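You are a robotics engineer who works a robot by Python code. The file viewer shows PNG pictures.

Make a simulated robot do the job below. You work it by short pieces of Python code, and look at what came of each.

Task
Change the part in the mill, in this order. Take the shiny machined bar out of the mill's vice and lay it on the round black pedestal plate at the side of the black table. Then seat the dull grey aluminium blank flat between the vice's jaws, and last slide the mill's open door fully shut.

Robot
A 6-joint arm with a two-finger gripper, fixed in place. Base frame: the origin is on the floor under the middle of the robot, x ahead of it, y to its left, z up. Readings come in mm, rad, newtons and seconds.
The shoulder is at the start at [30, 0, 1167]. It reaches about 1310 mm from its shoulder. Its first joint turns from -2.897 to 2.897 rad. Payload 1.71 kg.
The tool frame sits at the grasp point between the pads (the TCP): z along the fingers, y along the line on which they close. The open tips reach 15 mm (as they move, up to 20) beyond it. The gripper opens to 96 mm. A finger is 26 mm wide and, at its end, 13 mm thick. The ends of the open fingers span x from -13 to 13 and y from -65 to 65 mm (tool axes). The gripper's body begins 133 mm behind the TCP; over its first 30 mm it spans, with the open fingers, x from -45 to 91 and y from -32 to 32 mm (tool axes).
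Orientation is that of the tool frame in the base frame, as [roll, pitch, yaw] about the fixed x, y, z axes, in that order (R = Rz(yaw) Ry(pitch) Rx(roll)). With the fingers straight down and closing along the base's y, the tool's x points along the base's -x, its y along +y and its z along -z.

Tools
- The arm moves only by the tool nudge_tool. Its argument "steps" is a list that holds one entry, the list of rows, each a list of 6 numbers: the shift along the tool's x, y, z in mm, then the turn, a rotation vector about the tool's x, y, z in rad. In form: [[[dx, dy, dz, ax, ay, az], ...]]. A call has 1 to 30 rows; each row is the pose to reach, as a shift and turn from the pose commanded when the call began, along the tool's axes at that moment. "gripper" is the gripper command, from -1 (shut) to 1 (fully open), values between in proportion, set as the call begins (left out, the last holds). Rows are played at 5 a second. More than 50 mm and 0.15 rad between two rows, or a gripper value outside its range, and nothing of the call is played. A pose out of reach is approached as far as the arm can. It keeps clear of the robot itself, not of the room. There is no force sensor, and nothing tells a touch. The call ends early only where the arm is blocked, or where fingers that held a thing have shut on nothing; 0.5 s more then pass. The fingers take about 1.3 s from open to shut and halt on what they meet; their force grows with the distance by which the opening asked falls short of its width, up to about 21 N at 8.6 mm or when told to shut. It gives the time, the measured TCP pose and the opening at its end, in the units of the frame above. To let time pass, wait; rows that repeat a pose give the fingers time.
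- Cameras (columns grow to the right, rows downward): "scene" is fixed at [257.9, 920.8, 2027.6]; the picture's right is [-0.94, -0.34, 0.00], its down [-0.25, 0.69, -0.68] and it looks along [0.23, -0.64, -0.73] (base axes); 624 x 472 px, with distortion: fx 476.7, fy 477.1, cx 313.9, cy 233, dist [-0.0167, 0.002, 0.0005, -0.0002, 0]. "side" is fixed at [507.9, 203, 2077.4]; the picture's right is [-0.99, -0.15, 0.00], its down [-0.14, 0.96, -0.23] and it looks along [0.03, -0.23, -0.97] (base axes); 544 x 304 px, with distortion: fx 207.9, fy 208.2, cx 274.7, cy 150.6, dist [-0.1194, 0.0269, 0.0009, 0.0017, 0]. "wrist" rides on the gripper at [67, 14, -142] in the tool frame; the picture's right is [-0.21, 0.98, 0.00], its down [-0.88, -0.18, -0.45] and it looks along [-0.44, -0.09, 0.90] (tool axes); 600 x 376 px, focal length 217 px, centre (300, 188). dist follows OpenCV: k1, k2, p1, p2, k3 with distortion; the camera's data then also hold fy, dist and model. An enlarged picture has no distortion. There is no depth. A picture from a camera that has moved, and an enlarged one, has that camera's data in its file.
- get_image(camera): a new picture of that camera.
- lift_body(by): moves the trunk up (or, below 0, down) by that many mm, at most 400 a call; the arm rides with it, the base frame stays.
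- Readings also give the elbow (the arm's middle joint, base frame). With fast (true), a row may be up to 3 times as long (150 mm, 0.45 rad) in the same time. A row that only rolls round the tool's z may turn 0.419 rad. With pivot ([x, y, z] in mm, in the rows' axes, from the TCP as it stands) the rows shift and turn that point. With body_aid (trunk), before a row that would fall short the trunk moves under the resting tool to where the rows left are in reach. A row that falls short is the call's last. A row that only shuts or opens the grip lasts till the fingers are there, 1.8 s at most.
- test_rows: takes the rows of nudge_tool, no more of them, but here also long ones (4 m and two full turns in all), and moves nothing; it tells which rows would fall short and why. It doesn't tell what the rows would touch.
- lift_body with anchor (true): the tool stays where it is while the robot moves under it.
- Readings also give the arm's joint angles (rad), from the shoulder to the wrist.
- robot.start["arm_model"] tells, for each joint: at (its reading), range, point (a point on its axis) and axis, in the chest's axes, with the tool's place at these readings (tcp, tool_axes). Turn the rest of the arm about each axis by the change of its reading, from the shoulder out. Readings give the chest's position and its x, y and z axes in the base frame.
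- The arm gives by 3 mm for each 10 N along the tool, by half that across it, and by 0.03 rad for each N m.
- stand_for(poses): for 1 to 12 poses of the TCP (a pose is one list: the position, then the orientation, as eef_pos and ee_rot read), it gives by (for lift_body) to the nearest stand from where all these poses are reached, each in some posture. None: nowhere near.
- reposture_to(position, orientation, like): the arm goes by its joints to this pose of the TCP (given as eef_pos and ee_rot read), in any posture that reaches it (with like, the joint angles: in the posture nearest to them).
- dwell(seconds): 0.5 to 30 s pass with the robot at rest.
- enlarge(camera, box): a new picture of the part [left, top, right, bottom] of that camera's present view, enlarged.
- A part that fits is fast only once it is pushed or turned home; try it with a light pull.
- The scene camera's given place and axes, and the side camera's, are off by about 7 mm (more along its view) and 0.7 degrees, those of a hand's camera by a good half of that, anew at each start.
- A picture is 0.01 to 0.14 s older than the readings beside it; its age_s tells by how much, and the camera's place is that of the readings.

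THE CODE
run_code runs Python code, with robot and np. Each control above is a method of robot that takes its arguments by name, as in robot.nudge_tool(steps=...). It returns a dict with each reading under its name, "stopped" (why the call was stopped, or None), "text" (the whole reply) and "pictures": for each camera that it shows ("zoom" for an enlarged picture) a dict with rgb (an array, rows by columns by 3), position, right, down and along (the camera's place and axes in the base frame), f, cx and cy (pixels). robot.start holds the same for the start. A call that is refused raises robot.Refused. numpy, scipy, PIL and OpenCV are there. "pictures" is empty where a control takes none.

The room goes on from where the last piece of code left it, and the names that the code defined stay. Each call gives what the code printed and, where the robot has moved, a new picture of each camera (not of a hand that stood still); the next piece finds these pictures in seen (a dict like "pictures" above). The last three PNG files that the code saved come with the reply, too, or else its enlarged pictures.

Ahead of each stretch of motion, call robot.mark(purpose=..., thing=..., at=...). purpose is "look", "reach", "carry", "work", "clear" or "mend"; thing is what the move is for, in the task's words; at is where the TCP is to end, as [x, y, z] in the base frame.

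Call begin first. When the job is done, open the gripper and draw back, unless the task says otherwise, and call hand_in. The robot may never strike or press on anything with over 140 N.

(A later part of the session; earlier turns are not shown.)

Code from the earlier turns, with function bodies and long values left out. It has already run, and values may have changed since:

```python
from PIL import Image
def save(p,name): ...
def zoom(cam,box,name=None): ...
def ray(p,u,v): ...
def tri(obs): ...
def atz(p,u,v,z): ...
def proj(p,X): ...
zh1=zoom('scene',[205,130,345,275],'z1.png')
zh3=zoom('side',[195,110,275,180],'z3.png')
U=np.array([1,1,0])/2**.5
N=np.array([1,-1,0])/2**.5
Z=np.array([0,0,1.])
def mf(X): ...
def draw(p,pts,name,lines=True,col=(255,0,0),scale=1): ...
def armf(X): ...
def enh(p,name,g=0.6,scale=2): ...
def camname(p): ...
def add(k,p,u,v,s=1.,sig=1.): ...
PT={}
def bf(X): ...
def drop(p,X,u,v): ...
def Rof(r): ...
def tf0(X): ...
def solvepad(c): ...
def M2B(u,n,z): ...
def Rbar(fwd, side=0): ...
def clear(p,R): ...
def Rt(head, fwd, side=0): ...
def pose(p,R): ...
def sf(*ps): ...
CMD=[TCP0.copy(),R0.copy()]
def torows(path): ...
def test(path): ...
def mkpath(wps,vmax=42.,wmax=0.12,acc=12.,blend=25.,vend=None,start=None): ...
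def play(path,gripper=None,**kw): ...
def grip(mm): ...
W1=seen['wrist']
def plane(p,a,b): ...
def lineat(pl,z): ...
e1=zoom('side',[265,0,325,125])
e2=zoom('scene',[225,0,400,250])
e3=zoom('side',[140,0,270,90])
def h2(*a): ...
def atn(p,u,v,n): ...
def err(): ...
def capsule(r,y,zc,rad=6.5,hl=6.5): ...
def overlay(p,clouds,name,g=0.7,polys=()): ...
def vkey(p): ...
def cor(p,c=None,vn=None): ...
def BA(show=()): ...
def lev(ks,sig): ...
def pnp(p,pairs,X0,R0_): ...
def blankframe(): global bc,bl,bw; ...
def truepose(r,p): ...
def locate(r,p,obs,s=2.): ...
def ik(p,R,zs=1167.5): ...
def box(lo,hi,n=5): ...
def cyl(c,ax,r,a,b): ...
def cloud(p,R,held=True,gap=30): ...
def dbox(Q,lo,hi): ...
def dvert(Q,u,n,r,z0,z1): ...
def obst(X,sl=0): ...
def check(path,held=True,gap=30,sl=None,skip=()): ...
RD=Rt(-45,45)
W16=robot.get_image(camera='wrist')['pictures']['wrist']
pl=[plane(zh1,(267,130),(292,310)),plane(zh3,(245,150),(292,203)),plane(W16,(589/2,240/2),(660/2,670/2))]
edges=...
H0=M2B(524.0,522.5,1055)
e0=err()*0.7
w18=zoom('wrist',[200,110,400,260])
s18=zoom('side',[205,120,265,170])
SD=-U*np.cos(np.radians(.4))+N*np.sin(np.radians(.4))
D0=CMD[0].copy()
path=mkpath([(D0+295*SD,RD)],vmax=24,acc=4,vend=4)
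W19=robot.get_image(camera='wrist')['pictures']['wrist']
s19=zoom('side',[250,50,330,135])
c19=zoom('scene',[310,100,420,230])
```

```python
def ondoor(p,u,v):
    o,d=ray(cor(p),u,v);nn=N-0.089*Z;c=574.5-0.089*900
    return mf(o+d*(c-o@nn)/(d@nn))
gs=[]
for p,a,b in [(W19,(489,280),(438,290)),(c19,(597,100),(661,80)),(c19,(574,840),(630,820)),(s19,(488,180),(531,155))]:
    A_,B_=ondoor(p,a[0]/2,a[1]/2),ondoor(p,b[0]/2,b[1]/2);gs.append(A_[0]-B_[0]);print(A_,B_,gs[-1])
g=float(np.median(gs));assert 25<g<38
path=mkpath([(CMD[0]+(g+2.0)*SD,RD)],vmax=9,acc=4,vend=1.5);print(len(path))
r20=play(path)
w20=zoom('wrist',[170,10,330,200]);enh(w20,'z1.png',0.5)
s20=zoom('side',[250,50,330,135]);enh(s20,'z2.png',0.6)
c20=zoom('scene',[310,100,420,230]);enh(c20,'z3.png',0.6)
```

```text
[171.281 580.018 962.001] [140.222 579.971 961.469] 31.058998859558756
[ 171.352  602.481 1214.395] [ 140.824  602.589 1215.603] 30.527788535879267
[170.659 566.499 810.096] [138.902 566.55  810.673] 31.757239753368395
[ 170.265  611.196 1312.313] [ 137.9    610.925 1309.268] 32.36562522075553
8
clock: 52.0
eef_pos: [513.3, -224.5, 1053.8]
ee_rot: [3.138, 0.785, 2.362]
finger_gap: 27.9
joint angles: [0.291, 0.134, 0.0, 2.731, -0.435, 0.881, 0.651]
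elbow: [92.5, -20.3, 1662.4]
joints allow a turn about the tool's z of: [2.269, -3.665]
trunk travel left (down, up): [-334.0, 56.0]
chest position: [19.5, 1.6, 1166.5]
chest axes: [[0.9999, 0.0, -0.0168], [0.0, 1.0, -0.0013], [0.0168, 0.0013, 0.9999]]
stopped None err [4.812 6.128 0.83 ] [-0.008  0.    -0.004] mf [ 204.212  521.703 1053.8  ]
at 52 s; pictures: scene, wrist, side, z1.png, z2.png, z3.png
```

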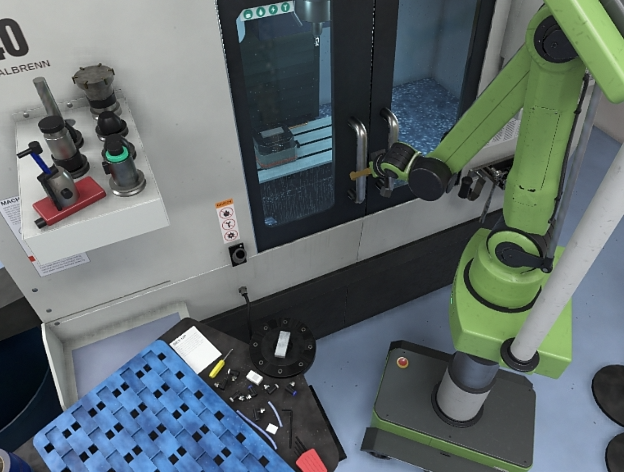

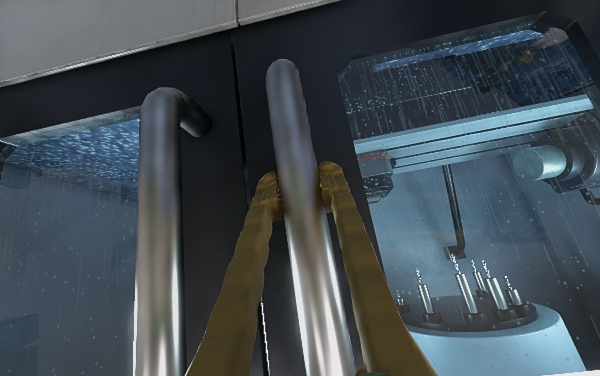

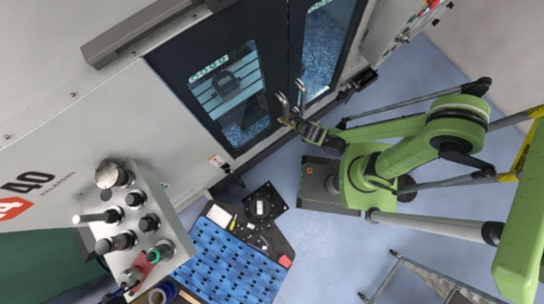

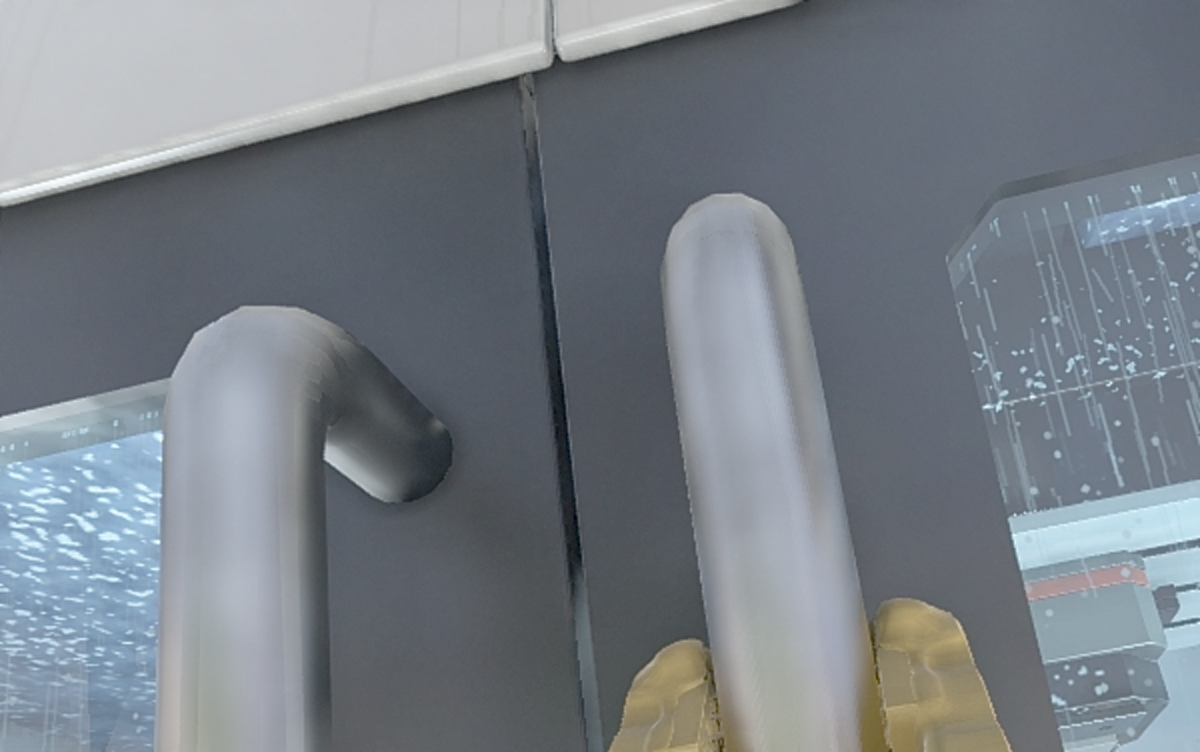

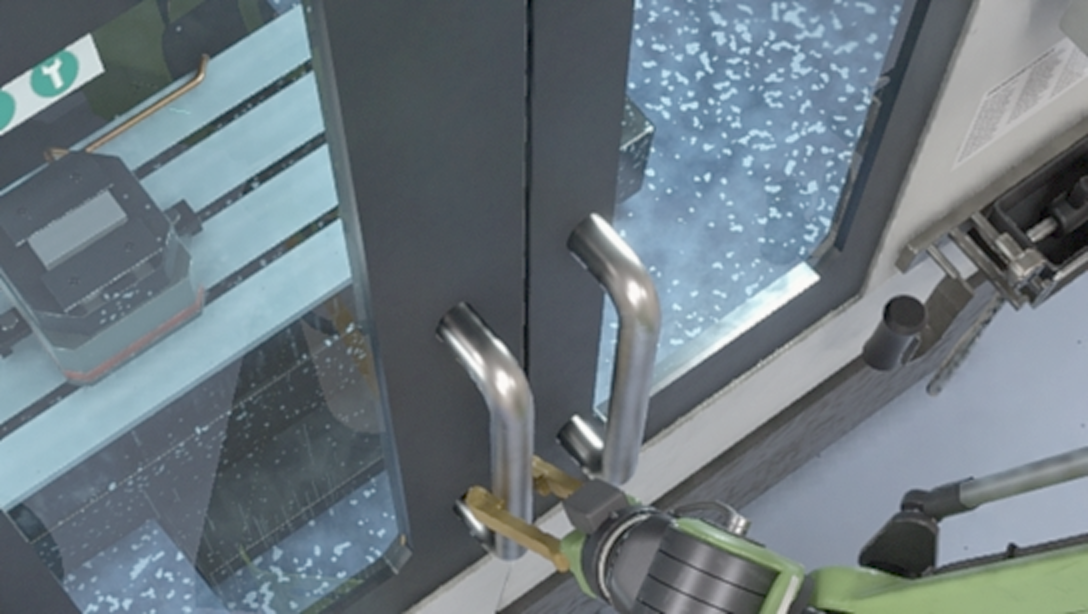

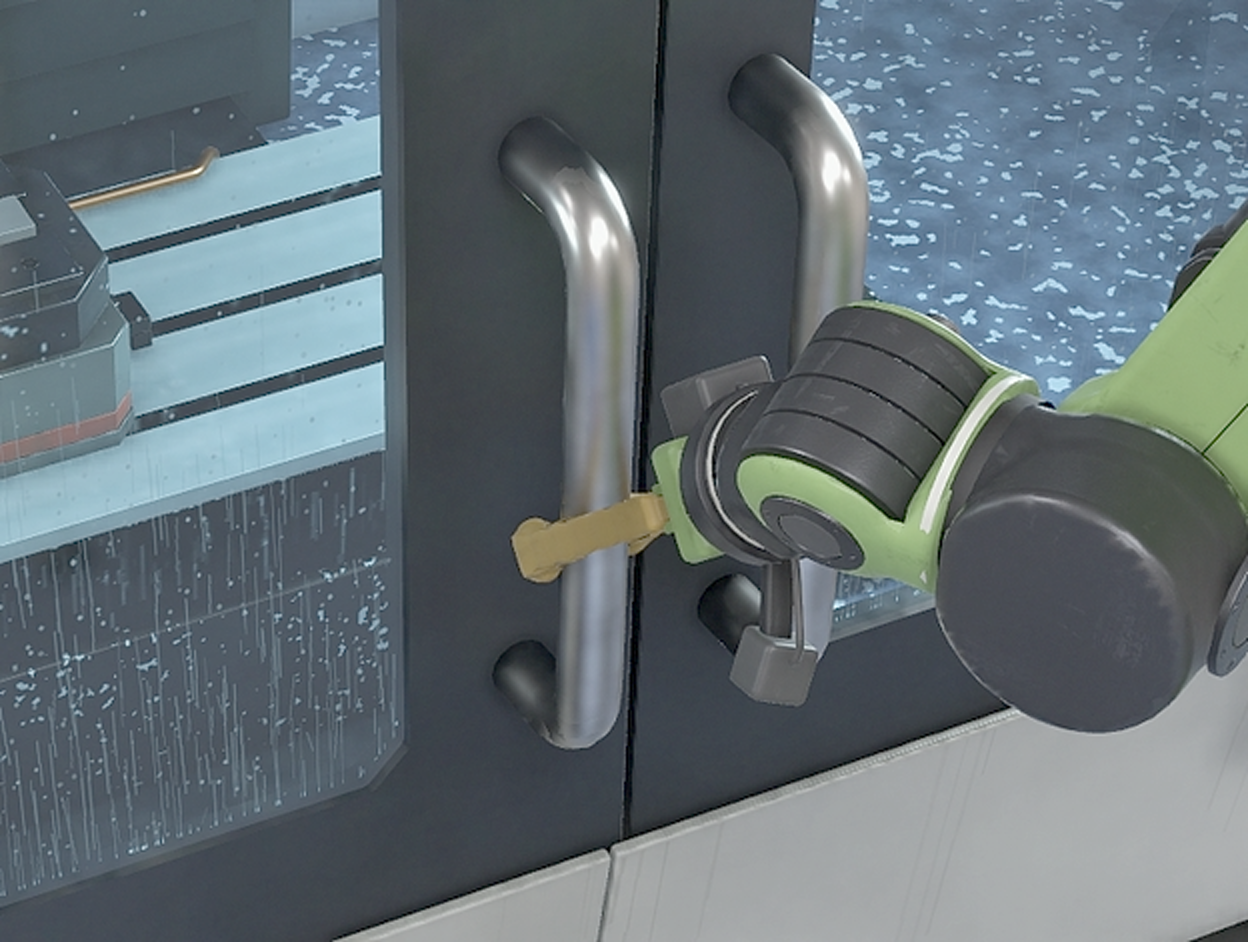

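```python
ca=zoom('scene',[352,185,382,222])
robot.mark(purpose='clear',thing="mill's open door",at=[float(x) for x in M2B(250,420,1070)])
p=CMD[0].copy()
r21=play([(p,RD),(p,RD),(p+2*U,RD),(p+5*U,RD)],gripper=grip(70))
cb=zoom('scene',[352,185,382,222])
im=np.hstack([ca['rgb'],cb['rgb']]);Image.fromarray((255*(im/255.)**.55).astype(np.uint8)).save('z1.png')
w21=zoom('wrist',[170,10,330,200]);enh(w21,'z2.png',0.5)
s21=zoom('side',[120,0,380,170]);enh(s21,'z3.png',0.6)
for c in (ca,cb):
    prof=c['rgb'][290:310].mean((0,2));i=int(np.argmin(prof[250:400]))+250;print(i,np.round(prof[i-12:i+13]))
```

```text
clock: 53.8
eef_pos: [511.5, -228.4, 1053.2]
ee_rot: [3.14, 0.785, 2.352]
finger_gap: 69.3
joint angles: [0.295, 0.138, 0.0, 2.733, -0.443, 0.885, 0.658]
elbow: [92.9, -21.6, 1661.4]
joints allow a turn about the tool's z of: [2.269, -3.665]
trunk travel left (down, up): [-334.0, 56.0]
chest position: [18.0, -0.8, 1166.3]
chest axes: [[0.9999, 0.0, -0.0157], [0.0, 1.0, 0.0], [0.0157, 0.0, 0.9999]]
stopped None err [-0.524 -1.308  0.23 ] [0.001 0.    0.003] mf [ 200.182  523.188 1053.2  ]
289 [32. 33. 33. 32. 32. 32. 31. 31. 41. 54. 35.  7.  2.  4.  4.  4.  4.  4.
  4.  4.  4.  6.  8. 10. 16.]
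289 [32. 32. 32. 33. 33. 32. 32. 31. 41. 54. 35.  7.  2.  4.  4.  4.  4.  4.
  4.  4.  4.  6.  8. 10. 16.]
at 54 s; pictures: scene, wrist, side, z1.png, z2.png, z3.png
```

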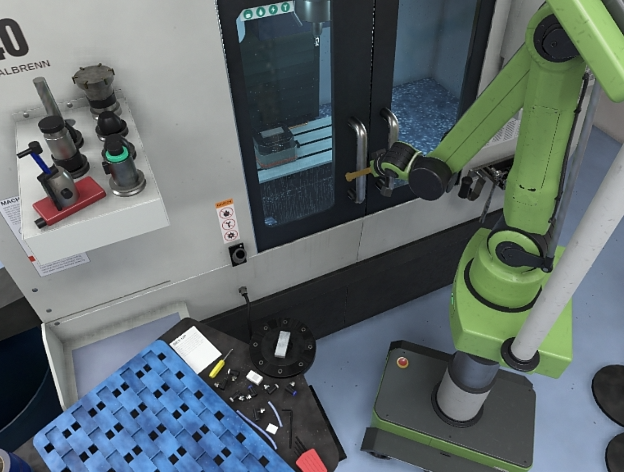

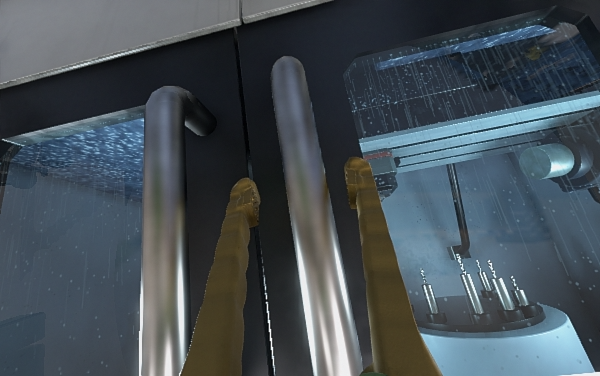

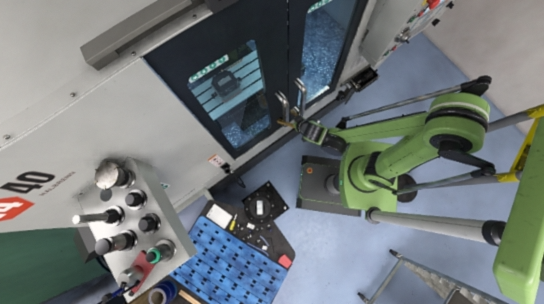

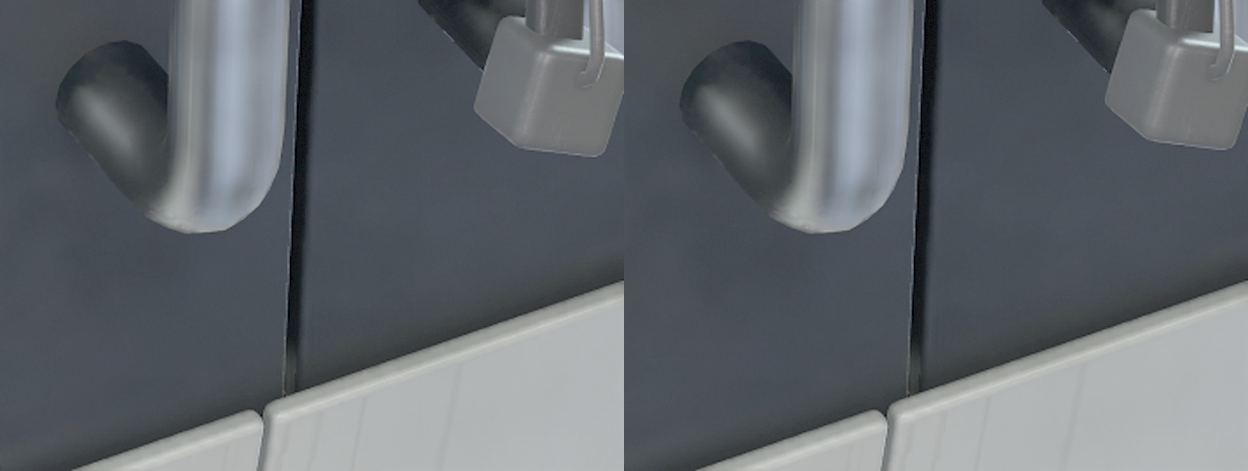

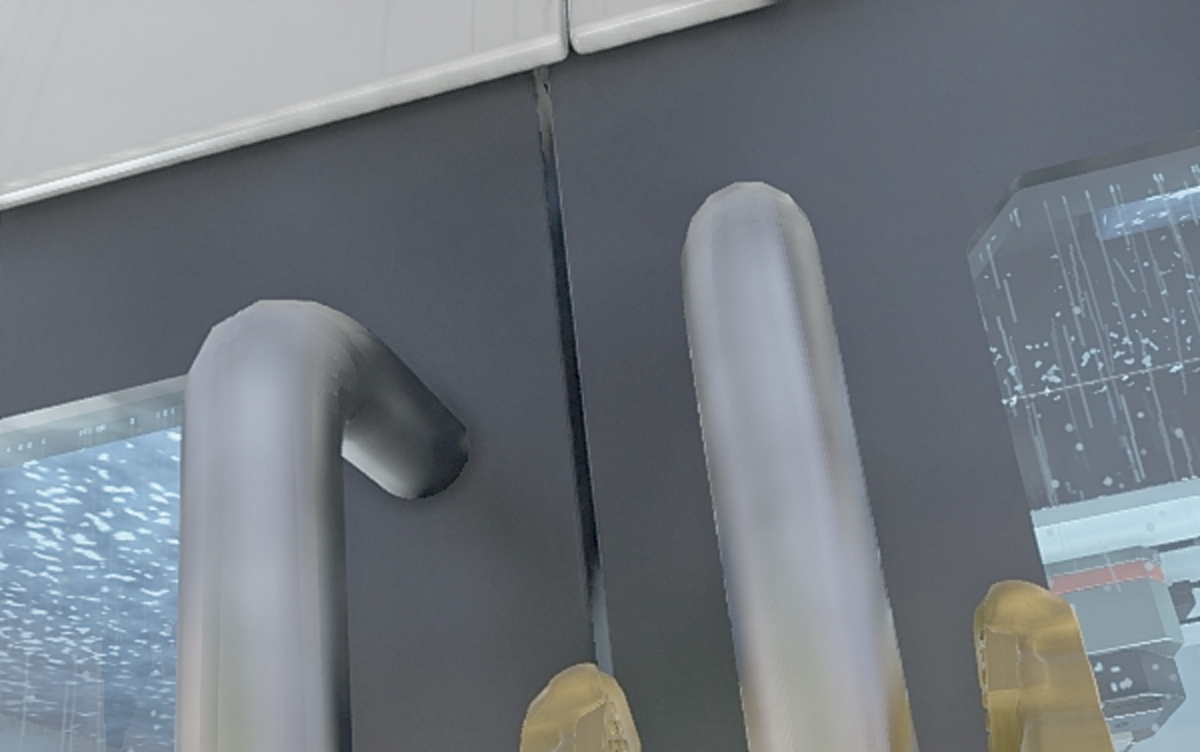

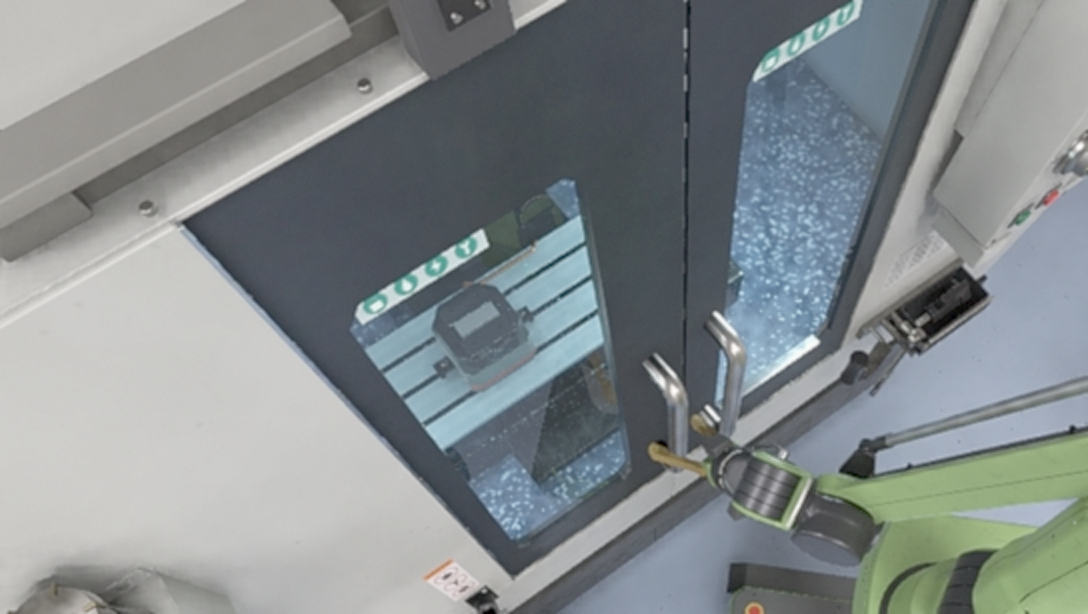

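```python
path=mkpath([(M2B(204,462,1058),Rt(-45,41)),(M2B(275,400,1065),Rt(-40,30))],vmax=35,acc=10,blend=12)
check(path,held=False,gap=96,sl=[320]*len(path))
t=test(path)['text'];print(t);assert 'every row' in t
robot.mark(purpose='clear',thing="mill's open door",at=[float(x) for x in path[-1][0]])
r22=play(path,gripper=1)
cc_=zoom('scene',[352,185,382,222]);prof=cc_['rgb'][290:310].mean((0,2));print(np.round(prof[277:302]))
a=zoom('scene',[215,60,420,260],'z1.png')
b=zoom('scene',[150,300,330,440],'z2.png')
c=zoom('side',[211,70,239,94]);enh(c,'z3.png',0.6)
```

```text
0 [ 202.  517. 1053.] q2 0.16 q4 2.76 [(0, 'fing', 'hOpen'), (21, 'fing', 'hShut'), (41, 'fing', 'open')]
1 [ 202.  502. 1055.] q2 0.13 q4 2.75 [(0, 'fing', 'hOpen'), (21, 'fing', 'hShut'), (56, 'fing', 'open')]
2 [ 204.  478. 1057.] q2 0.07 q4 2.73 [(9, 'fing', 'hOpen'), (24, 'fing', 'hShut'), (81, 'fing', 'open')]
3 [ 217.  451. 1059.] q2 0.02 q4 2.68 [(38, 'fing', 'hOpen'), (50, 'fing', 'hShut'), (107, 'fing', 'open')]
4 [ 241.  430. 1062.] q2 -0.02 q4 2.62 [(57, 'fing', 'hOpen'), (82, 'fing', 'hShut'), (126, 'body', 'hOpen')]
5 [ 259.  414. 1063.] q2 -0.04 q4 2.58 [(71, 'fing', 'hOpen'), (106, 'fing', 'hShut'), (135, 'body', 'hOpen')]
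6 [ 271.  404. 1065.] q2 -0.04 q4 2.56 [(79, 'fing', 'hOpen'), (121, 'fing', 'hShut'), (142, 'body', 'hOpen')]
7 [ 275.  400. 1065.] q2 -0.05 q4 2.55 [(83, 'fing', 'hOpen'), (126, 'fing', 'hShut'), (145, 'body', 'hOpen')]
every row is in reach
clock: 55.9
eef_pos: [474.4, -90.3, 1064.3]
ee_rot: [-3.138, 0.524, 2.44]
finger_gap: 96.1
joint angles: [0.024, -0.077, 0.0, 2.522, -0.353, 1.157, 0.756]
elbow: [-7.0, -0.1, 1663.3]
joints allow a turn about the tool's z of: [2.269, -3.665]
trunk travel left (down, up): [-334.0, 56.0]
chest position: [17.8, -0.8, 1166.3]
chest axes: [[0.9999, 0.0, -0.0155], [0.0, 1.0, 0.0], [0.0155, 0.0, 0.9999]]
stopped None err [-2.897 -1.912 -0.7  ] [ 0.005 -0.     0.003] mf [ 271.6    399.303 1064.3  ]
[29. 29. 29. 29. 29. 29. 29. 28. 38. 50. 34.  6.  2.  3.  3.  3.  3.  4.
  4.  4.  4.  5.  7.  9. 14.]
at 56 s; pictures: scene, wrist, side, z1.png, z2.png, z3.png
```

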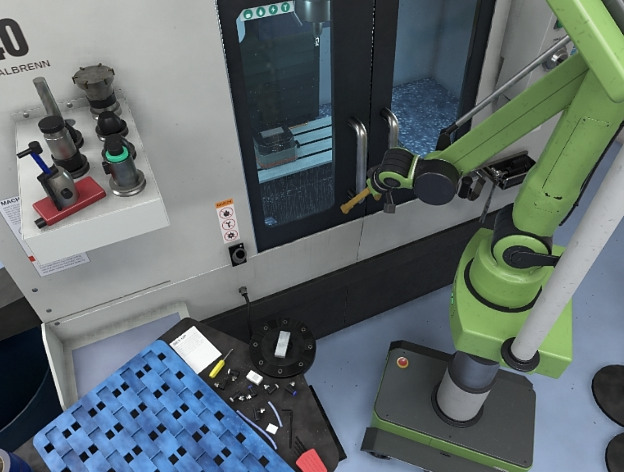

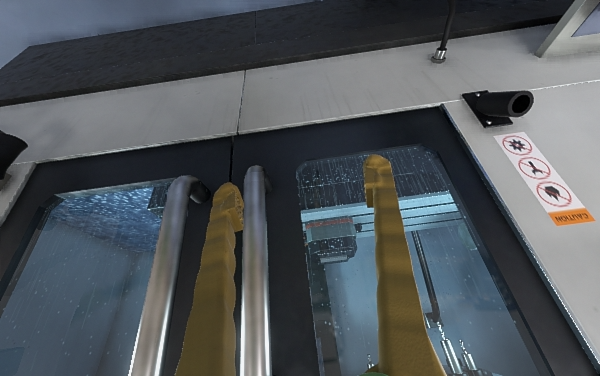

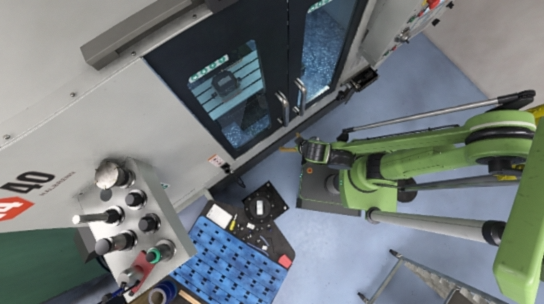

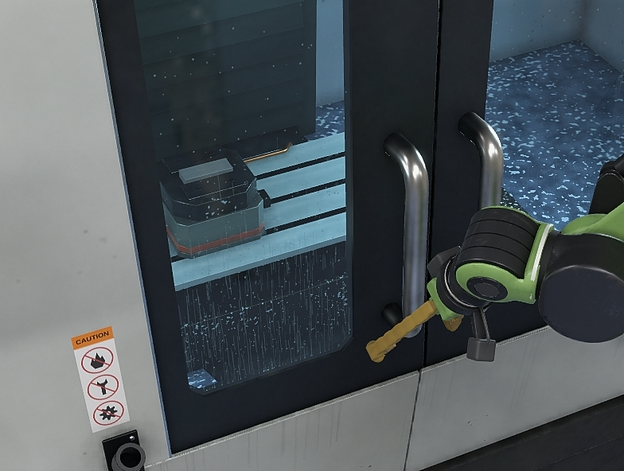

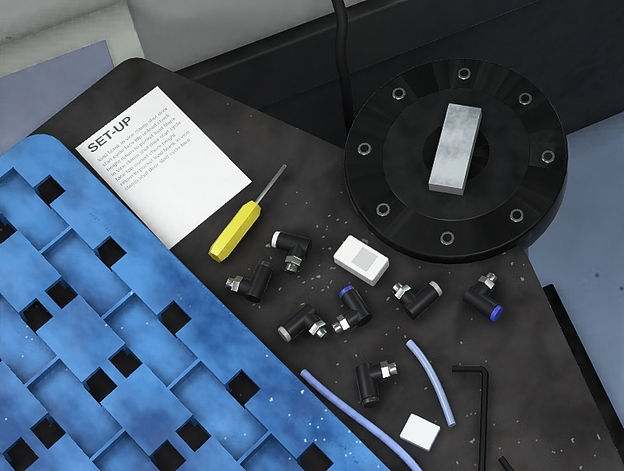

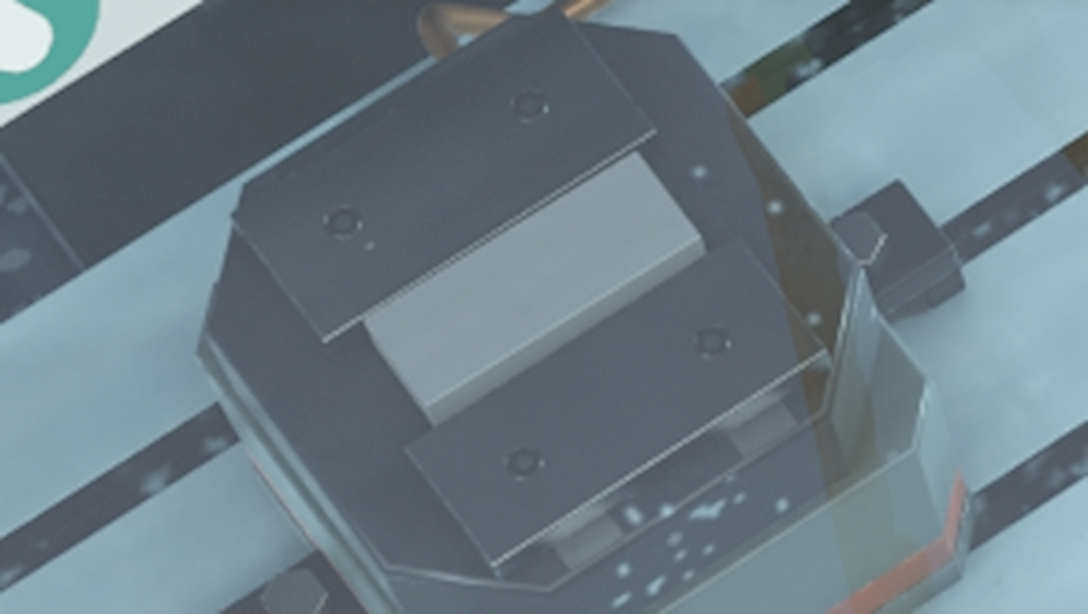

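Request:
hand_in()

```text
Handed in.
```

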